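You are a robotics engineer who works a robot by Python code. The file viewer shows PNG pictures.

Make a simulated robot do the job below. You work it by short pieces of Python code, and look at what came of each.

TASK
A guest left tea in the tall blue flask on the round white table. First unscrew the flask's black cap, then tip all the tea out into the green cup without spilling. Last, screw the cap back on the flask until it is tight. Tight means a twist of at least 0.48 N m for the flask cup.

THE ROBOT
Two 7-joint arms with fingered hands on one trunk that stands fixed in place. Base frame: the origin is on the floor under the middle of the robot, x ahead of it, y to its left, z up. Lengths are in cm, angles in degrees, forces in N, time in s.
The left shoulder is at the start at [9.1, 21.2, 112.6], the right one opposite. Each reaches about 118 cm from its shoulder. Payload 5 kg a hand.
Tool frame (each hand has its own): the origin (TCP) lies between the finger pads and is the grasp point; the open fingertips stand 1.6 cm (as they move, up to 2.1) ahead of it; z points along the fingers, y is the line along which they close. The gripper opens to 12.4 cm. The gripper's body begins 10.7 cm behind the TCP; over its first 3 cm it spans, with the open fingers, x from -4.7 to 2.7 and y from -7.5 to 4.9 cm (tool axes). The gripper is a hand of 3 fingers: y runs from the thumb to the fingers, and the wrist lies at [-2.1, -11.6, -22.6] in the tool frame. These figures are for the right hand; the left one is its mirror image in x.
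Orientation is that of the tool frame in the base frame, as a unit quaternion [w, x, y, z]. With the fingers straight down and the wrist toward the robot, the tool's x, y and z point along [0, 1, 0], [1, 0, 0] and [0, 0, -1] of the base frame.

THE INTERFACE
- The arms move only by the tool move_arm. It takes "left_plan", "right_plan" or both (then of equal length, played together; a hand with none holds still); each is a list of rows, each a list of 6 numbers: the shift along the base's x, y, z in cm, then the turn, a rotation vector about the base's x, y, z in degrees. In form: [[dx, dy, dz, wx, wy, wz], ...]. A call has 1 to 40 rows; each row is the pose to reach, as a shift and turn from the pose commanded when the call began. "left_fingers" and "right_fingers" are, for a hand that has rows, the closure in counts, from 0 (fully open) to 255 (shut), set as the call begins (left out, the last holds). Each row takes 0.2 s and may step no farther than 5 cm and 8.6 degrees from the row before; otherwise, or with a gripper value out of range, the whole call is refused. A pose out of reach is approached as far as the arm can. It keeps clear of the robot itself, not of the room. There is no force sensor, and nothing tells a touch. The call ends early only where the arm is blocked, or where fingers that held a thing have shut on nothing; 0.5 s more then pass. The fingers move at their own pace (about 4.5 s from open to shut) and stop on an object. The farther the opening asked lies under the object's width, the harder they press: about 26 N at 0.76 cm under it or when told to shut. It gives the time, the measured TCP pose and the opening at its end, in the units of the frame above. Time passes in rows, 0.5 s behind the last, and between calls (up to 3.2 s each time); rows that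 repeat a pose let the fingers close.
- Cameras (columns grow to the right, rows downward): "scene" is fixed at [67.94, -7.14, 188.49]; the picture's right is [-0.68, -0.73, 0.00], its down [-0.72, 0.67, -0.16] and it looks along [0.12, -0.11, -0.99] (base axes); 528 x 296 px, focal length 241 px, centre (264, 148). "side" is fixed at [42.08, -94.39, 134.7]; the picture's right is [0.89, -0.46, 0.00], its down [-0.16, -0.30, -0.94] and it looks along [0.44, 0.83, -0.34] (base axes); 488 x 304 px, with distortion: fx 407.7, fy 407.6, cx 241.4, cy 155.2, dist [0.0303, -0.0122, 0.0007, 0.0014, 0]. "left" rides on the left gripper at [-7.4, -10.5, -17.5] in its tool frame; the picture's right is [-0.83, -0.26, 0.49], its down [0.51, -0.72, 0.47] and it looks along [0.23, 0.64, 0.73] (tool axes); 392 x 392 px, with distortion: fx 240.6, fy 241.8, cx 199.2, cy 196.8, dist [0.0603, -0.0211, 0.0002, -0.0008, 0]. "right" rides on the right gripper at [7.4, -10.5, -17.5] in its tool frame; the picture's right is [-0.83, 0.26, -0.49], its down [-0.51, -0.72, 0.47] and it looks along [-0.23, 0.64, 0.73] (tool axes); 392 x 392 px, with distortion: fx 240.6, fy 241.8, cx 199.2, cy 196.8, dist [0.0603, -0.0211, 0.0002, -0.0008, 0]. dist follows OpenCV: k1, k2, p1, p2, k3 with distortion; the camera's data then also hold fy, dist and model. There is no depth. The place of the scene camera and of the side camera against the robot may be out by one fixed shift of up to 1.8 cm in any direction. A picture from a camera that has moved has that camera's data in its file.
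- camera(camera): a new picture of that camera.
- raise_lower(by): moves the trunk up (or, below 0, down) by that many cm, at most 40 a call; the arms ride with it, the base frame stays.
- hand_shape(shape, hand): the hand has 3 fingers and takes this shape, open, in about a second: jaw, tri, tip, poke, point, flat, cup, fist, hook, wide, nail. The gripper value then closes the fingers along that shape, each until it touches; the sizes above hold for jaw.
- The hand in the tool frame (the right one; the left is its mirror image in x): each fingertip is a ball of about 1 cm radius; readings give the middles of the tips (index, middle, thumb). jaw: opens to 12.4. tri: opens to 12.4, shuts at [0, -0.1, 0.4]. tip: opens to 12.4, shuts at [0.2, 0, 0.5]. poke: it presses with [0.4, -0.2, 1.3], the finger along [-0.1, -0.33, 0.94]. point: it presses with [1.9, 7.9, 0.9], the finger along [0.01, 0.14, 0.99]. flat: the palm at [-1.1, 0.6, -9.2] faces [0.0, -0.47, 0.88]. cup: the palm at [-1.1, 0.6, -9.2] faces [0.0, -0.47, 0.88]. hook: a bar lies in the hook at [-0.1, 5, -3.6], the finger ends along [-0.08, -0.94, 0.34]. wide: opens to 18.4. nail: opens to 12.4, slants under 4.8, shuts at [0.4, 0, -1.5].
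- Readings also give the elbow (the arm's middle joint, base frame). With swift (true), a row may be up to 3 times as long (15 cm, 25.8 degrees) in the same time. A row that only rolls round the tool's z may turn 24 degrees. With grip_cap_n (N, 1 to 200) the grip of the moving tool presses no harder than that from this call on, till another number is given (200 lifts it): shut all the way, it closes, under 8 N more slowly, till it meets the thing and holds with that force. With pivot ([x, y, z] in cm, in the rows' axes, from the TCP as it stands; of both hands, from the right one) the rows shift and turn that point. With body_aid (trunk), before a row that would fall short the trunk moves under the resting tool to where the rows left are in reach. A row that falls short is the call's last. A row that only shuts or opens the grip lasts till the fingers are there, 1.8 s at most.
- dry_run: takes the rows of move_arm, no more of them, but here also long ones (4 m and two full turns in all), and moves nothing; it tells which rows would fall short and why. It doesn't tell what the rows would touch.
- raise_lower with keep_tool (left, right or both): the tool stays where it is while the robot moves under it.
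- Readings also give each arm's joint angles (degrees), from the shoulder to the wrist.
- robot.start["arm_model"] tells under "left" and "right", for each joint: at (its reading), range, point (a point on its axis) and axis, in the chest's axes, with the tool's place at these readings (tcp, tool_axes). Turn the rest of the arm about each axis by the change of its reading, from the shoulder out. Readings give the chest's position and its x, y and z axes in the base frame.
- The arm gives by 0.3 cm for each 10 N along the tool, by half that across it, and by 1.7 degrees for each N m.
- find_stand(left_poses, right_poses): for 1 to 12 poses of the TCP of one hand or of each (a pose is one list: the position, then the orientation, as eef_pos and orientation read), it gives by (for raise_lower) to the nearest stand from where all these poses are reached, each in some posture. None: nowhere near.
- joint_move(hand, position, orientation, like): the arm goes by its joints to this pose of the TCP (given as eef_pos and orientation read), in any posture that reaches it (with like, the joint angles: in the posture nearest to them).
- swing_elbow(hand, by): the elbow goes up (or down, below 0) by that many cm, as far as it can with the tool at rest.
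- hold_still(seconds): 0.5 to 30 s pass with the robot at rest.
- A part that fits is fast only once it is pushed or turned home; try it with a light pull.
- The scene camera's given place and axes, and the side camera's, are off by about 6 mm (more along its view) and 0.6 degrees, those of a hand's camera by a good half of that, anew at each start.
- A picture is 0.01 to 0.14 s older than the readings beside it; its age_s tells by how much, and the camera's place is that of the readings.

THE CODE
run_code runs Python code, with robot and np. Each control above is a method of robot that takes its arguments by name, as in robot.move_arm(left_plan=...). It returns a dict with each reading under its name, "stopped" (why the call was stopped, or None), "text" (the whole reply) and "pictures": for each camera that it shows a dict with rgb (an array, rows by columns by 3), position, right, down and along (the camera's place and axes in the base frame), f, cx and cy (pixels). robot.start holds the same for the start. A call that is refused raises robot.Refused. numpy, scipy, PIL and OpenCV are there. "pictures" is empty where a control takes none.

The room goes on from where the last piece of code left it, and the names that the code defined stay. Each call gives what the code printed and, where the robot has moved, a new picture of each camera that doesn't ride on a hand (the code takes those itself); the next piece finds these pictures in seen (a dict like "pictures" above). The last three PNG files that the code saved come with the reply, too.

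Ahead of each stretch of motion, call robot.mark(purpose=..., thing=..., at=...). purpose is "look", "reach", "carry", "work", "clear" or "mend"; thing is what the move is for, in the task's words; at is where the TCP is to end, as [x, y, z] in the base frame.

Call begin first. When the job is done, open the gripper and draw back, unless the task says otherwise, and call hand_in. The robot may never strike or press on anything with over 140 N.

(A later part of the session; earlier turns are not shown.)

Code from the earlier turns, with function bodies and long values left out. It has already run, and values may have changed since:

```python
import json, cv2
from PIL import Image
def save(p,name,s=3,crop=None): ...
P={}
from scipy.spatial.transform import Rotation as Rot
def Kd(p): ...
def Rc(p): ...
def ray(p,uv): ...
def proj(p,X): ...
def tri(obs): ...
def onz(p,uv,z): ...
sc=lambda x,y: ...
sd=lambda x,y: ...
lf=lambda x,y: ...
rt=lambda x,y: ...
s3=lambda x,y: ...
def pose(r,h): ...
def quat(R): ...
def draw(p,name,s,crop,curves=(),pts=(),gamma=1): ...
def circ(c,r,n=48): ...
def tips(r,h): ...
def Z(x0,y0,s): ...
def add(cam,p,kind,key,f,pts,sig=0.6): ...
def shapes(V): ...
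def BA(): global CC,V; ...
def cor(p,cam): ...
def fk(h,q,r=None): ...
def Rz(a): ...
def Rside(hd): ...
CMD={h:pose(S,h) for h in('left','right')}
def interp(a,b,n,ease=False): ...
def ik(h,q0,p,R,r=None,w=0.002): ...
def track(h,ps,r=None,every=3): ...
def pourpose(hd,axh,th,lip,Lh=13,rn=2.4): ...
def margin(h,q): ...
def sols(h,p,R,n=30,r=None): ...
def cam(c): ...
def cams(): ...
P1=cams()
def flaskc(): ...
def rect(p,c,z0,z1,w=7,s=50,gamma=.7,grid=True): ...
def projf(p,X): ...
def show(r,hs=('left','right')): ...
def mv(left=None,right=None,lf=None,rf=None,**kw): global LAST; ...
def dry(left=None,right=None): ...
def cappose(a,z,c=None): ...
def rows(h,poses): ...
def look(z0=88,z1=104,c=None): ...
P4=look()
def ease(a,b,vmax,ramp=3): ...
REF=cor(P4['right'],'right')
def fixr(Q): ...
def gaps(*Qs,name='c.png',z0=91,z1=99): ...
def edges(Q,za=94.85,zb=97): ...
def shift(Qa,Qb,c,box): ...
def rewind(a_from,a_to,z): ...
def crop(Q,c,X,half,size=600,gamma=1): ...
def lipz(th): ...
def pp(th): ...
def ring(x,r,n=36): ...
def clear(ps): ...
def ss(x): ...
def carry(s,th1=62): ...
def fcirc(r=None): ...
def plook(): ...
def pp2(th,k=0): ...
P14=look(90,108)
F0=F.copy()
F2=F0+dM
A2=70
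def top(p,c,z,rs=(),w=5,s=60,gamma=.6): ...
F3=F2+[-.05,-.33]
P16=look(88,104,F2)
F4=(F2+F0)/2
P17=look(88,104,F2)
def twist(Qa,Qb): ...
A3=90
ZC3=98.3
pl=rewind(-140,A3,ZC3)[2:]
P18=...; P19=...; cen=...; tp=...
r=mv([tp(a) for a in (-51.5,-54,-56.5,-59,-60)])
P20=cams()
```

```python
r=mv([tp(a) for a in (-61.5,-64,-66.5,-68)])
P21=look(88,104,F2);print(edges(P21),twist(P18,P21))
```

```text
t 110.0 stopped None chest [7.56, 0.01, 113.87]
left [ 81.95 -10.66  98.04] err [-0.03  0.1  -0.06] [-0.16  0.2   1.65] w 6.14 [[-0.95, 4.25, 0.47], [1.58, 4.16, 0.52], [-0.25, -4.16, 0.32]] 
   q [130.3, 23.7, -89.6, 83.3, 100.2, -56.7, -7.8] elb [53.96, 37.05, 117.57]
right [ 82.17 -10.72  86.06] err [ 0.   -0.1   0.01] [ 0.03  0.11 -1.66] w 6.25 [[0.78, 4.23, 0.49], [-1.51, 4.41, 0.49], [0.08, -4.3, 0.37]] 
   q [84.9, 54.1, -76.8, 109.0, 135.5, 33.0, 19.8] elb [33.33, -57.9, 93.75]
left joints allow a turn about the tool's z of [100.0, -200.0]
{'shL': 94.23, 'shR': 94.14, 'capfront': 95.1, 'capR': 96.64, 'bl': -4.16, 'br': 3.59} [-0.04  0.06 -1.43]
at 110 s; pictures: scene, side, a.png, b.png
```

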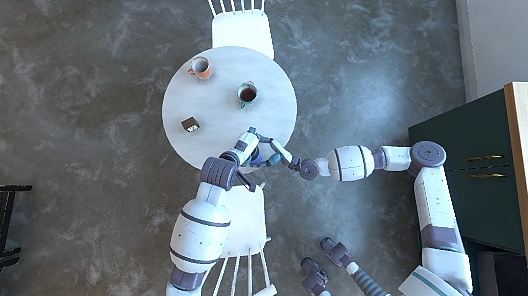

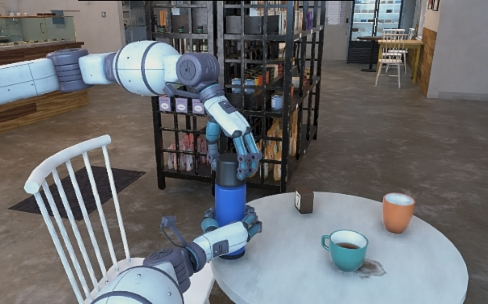

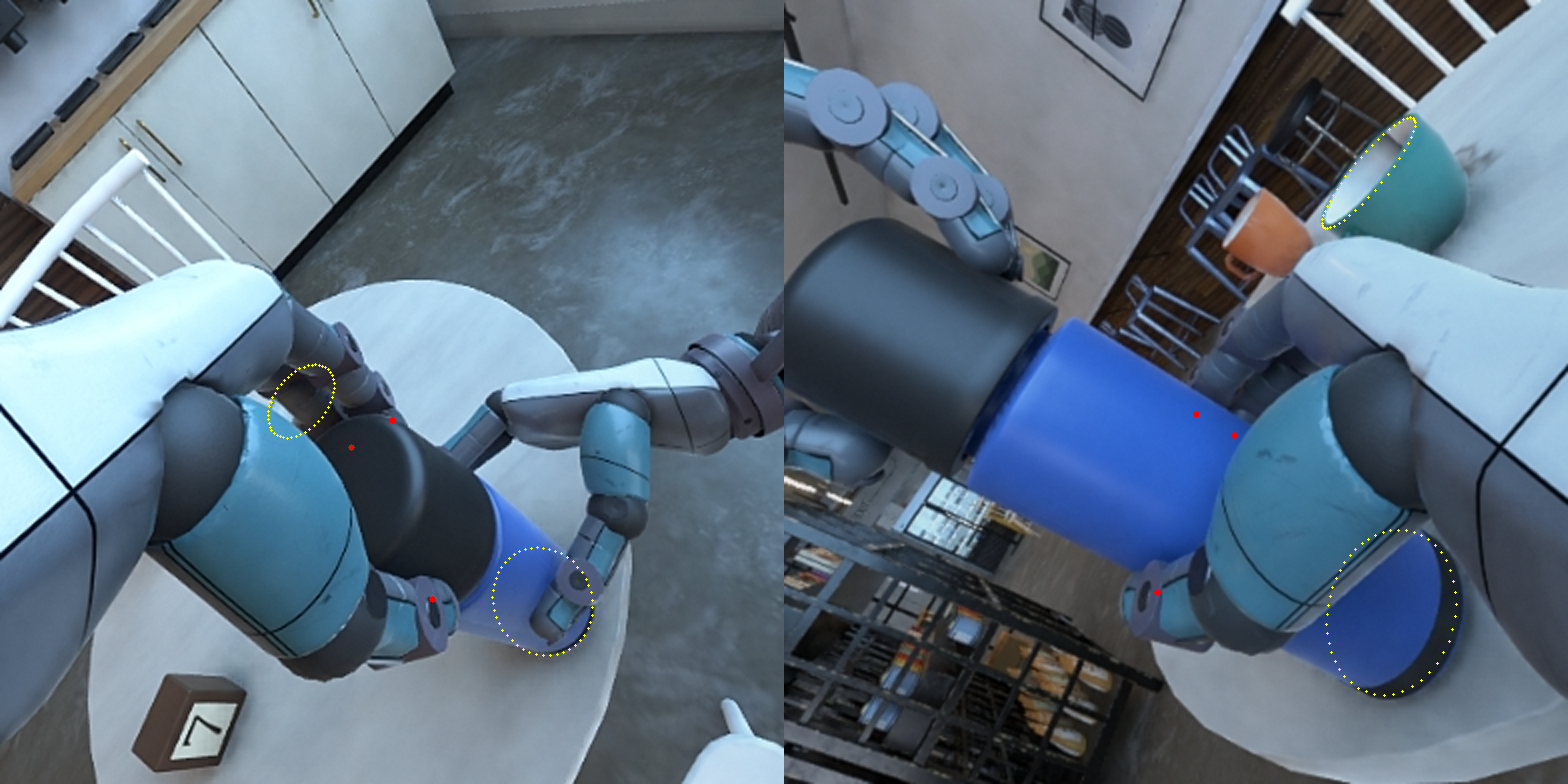

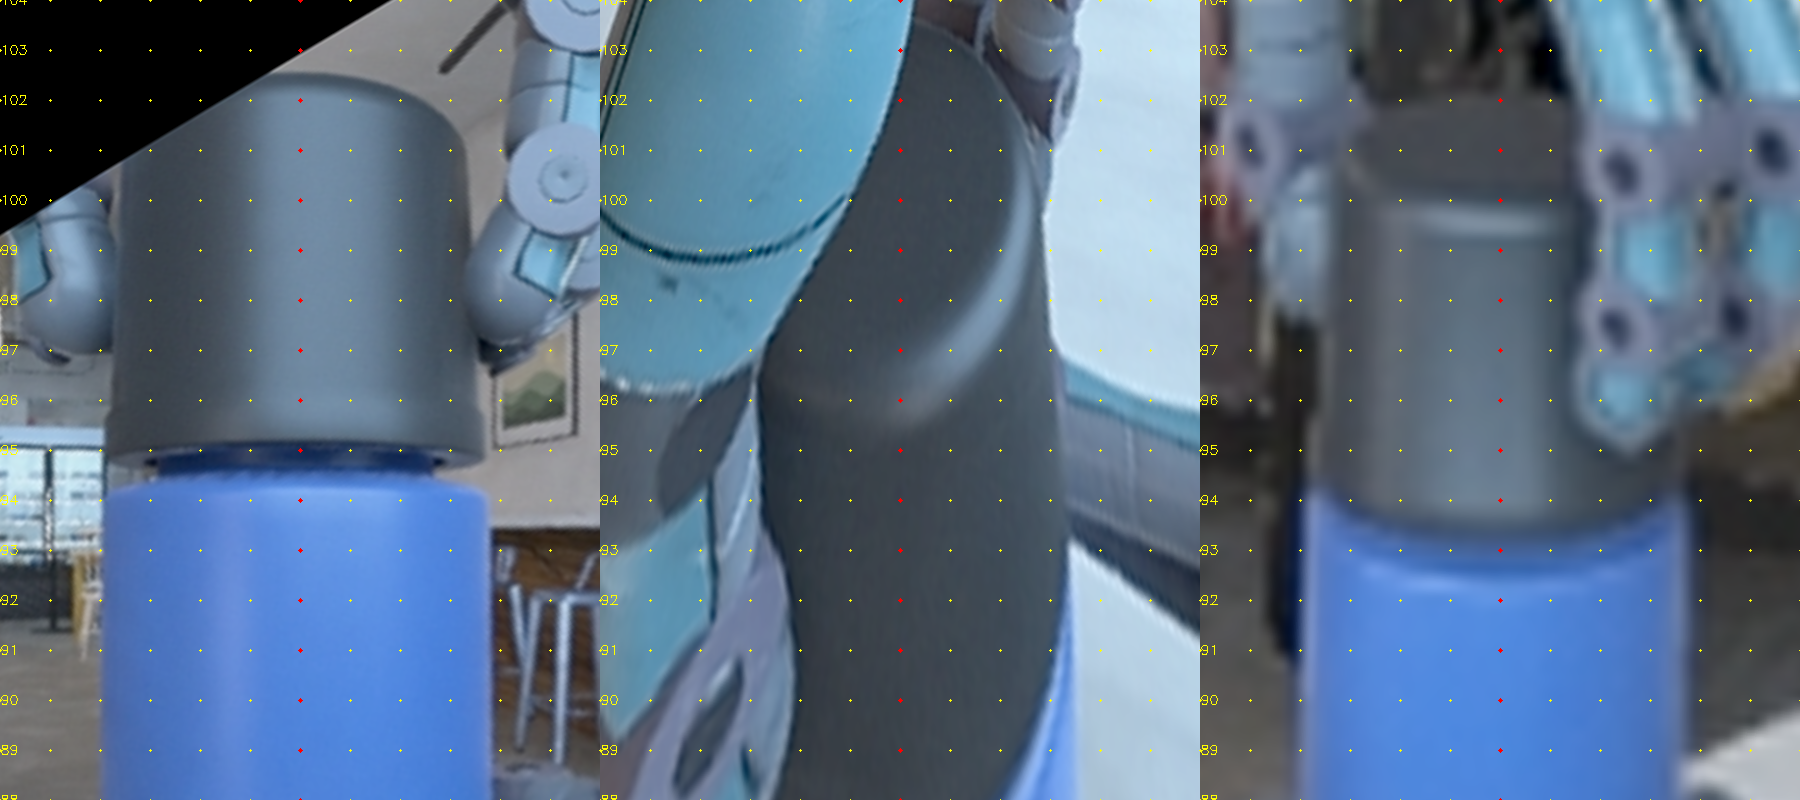

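```python
robot.mark(purpose='clear',thing="flask's black cap",at=[74,4,114])
r=mv([CMD['left']],lf=0)
pL_,RL=CMD['left'];pR_,RR=CMD['right']
pl=[(pL_+[-8*ss((s-.25)/.75),15*ss((s-.25)/.75),16*(1-(1-s)**2)],Rz(30*ss((s-.3)/.7))*RL) for s in ease(0,1,1/15,3)]
back=-RR.apply([0,0,1])
pr_=[CMD['right']]*7+[(pR_+back*17*s+[0,0,5*s*s],RR) for s in ease(0,1,1/8,3)]
robot.mark(purpose='clear',thing='tall blue flask',at=[round(float(v),1) for v in pr_[-1][0]])
if r['left_width']>8.8 and dry(pl,pr_): r=mv(pl,pr_,rf=0)
P22=cams()
save(P22['side'],'a.png',4,(190,130,488,304))
Image.fromarray(np.hstack([draw(Q['scene'],None,5,(150,30,310,190)) for Q in(P,P22)])).save('b.png')
Image.fromarray(np.hstack([rect(cor(Q[c],c),F0,90,103,w=5,s=45) for c in('right','side') for Q in(P1,P22)])).save('c.png')
```

```text
t 112.1 stopped None chest [7.57, 0.01, 113.86]
left [ 81.93 -10.65  98.12] err [-0.05  0.11  0.02] [-0.04  0.22  0.01] w 11.88 [[-0.96, 7.16, 0.4], [1.45, 7.04, 0.48], [-0.02, -7.2, 0.25]] 
   q [130.0, 23.5, -89.0, 82.7, 101.2, -57.4, -10.2] elb [54.07, 36.71, 117.14]
right [ 82.1  -10.67  86.09] err [-0.07 -0.05  0.04] [-0.04  0.07 -0.06] w 6.31 [[0.81, 4.37, 0.51], [-1.48, 4.45, 0.56], [-0.12, -4.29, 0.41]] 
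   q [84.7, 54.4, -76.3, 108.5, 134.1, 30.8, 21.2] elb [33.58, -58.02, 93.53]
left joints allow a turn about the tool's z of [100.0, -200.0]
['every row is in reach']
t 116.2 stopped None chest [7.56, 0.03, 113.85]
left [ 73.86   4.36 114.17] err [-0.12  0.12  0.07] [-0.21 -0.1  -0.15] w 11.88 [[-0.96, 7.16, 0.4], [1.45, 7.04, 0.48], [-0.02, -7.2, 0.25]] 
   q [148.3, 42.1, -91.8, 104.2, 94.7, -65.9, 27.5] elb [43.79, 50.45, 128.43]
right [ 74.32 -25.52  91.09] err [0.13 0.11 0.04] [-0.04  0.07 -0.06] w 11.57 [[0.73, 7.03, 0.43], [-1.64, 7.15, 0.42], [-0.01, -7.13, 0.27]] 
   q [76.7, 75.3, -68.0, 118.2, 119.4, 24.3, 41.4] elb [20.64, -66.48, 102.25]
left joints allow a turn about the tool's z of [170.0, -170.0]
right joints allow a turn about the tool's z of [20.0, -310.0]
at 117 s; pictures: scene, side, a.png, b.png, c.png
```

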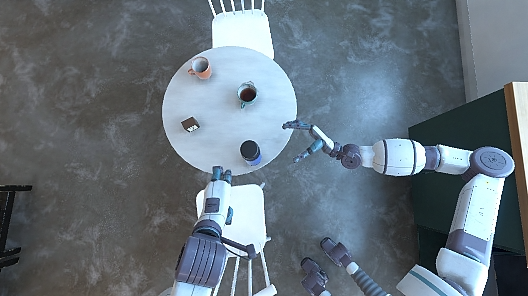

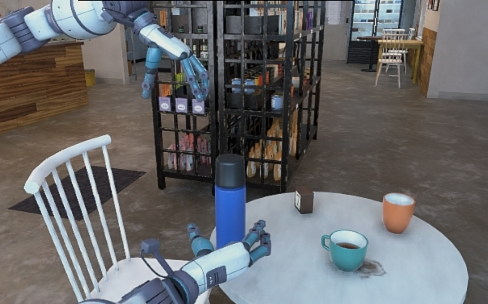

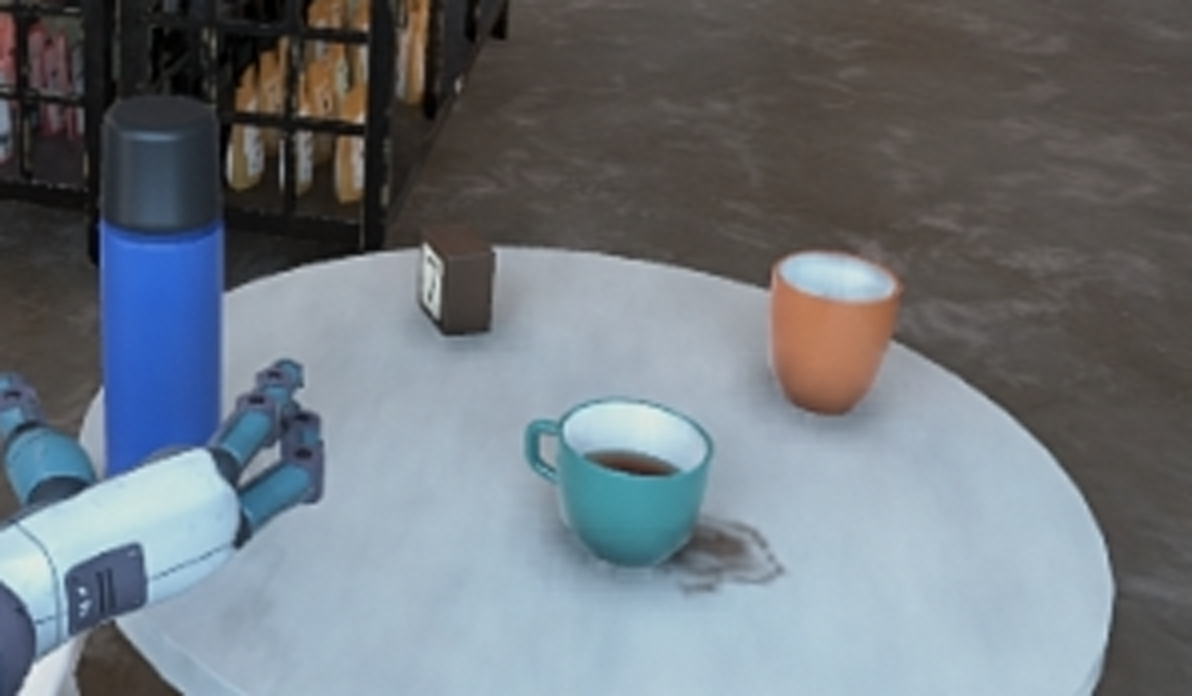

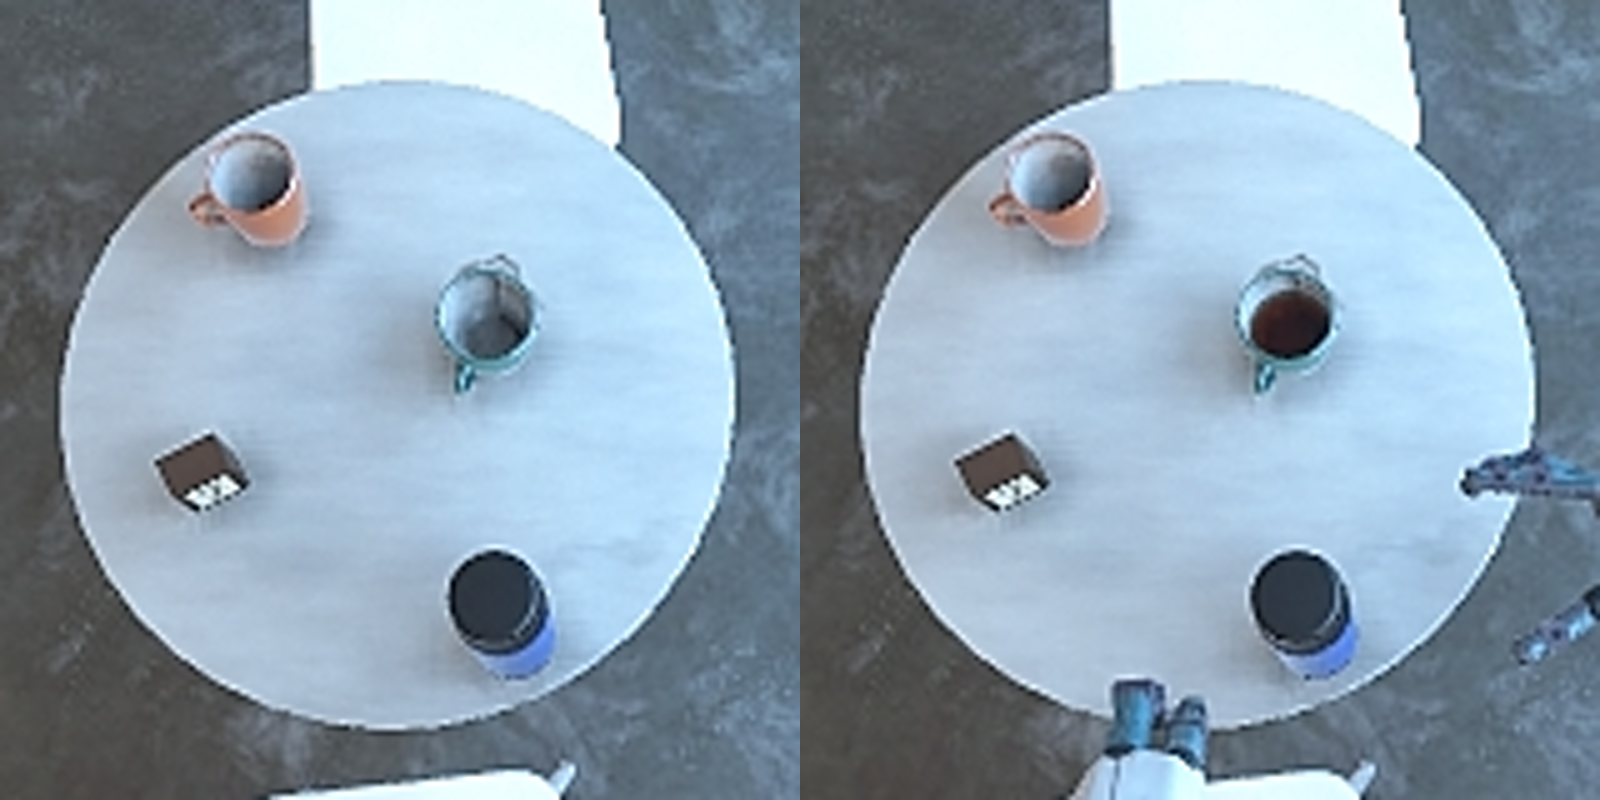

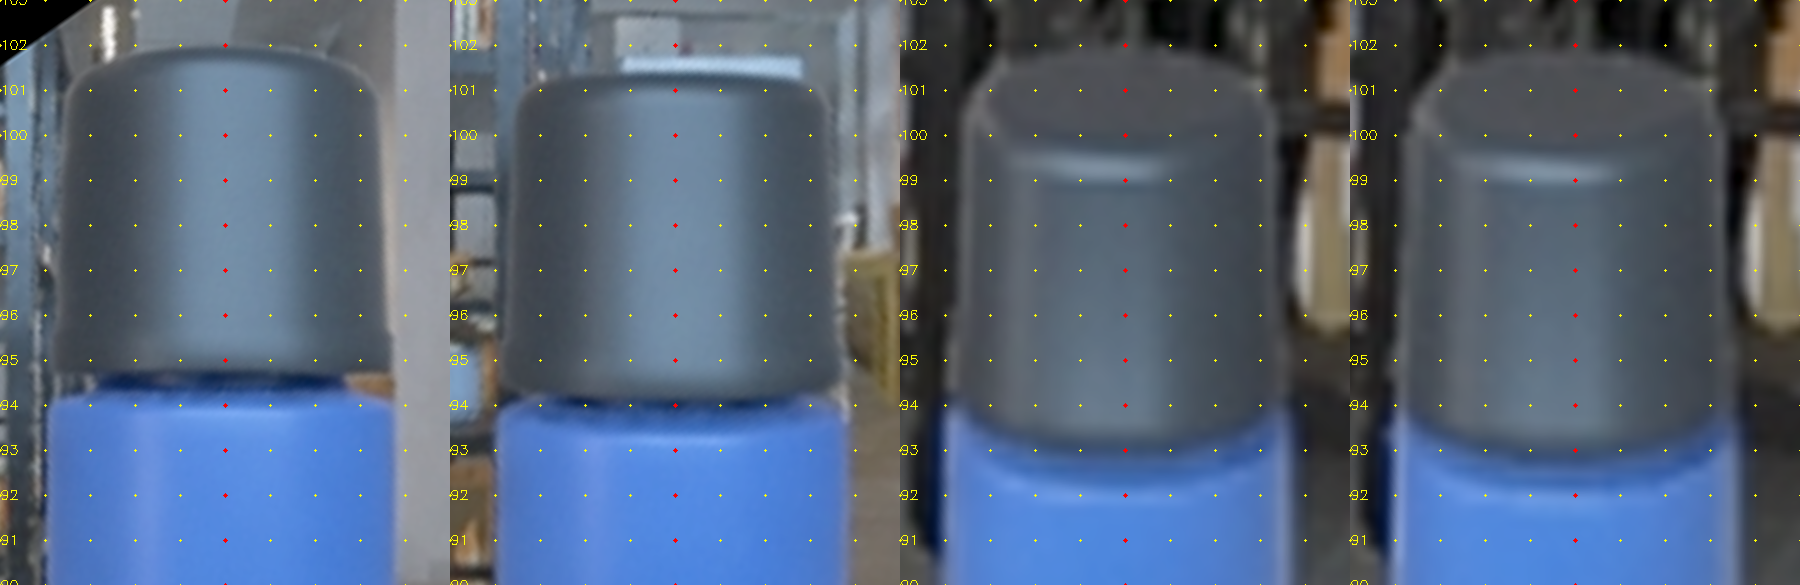

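Request:
hand_in()

```text
Handed in.
```

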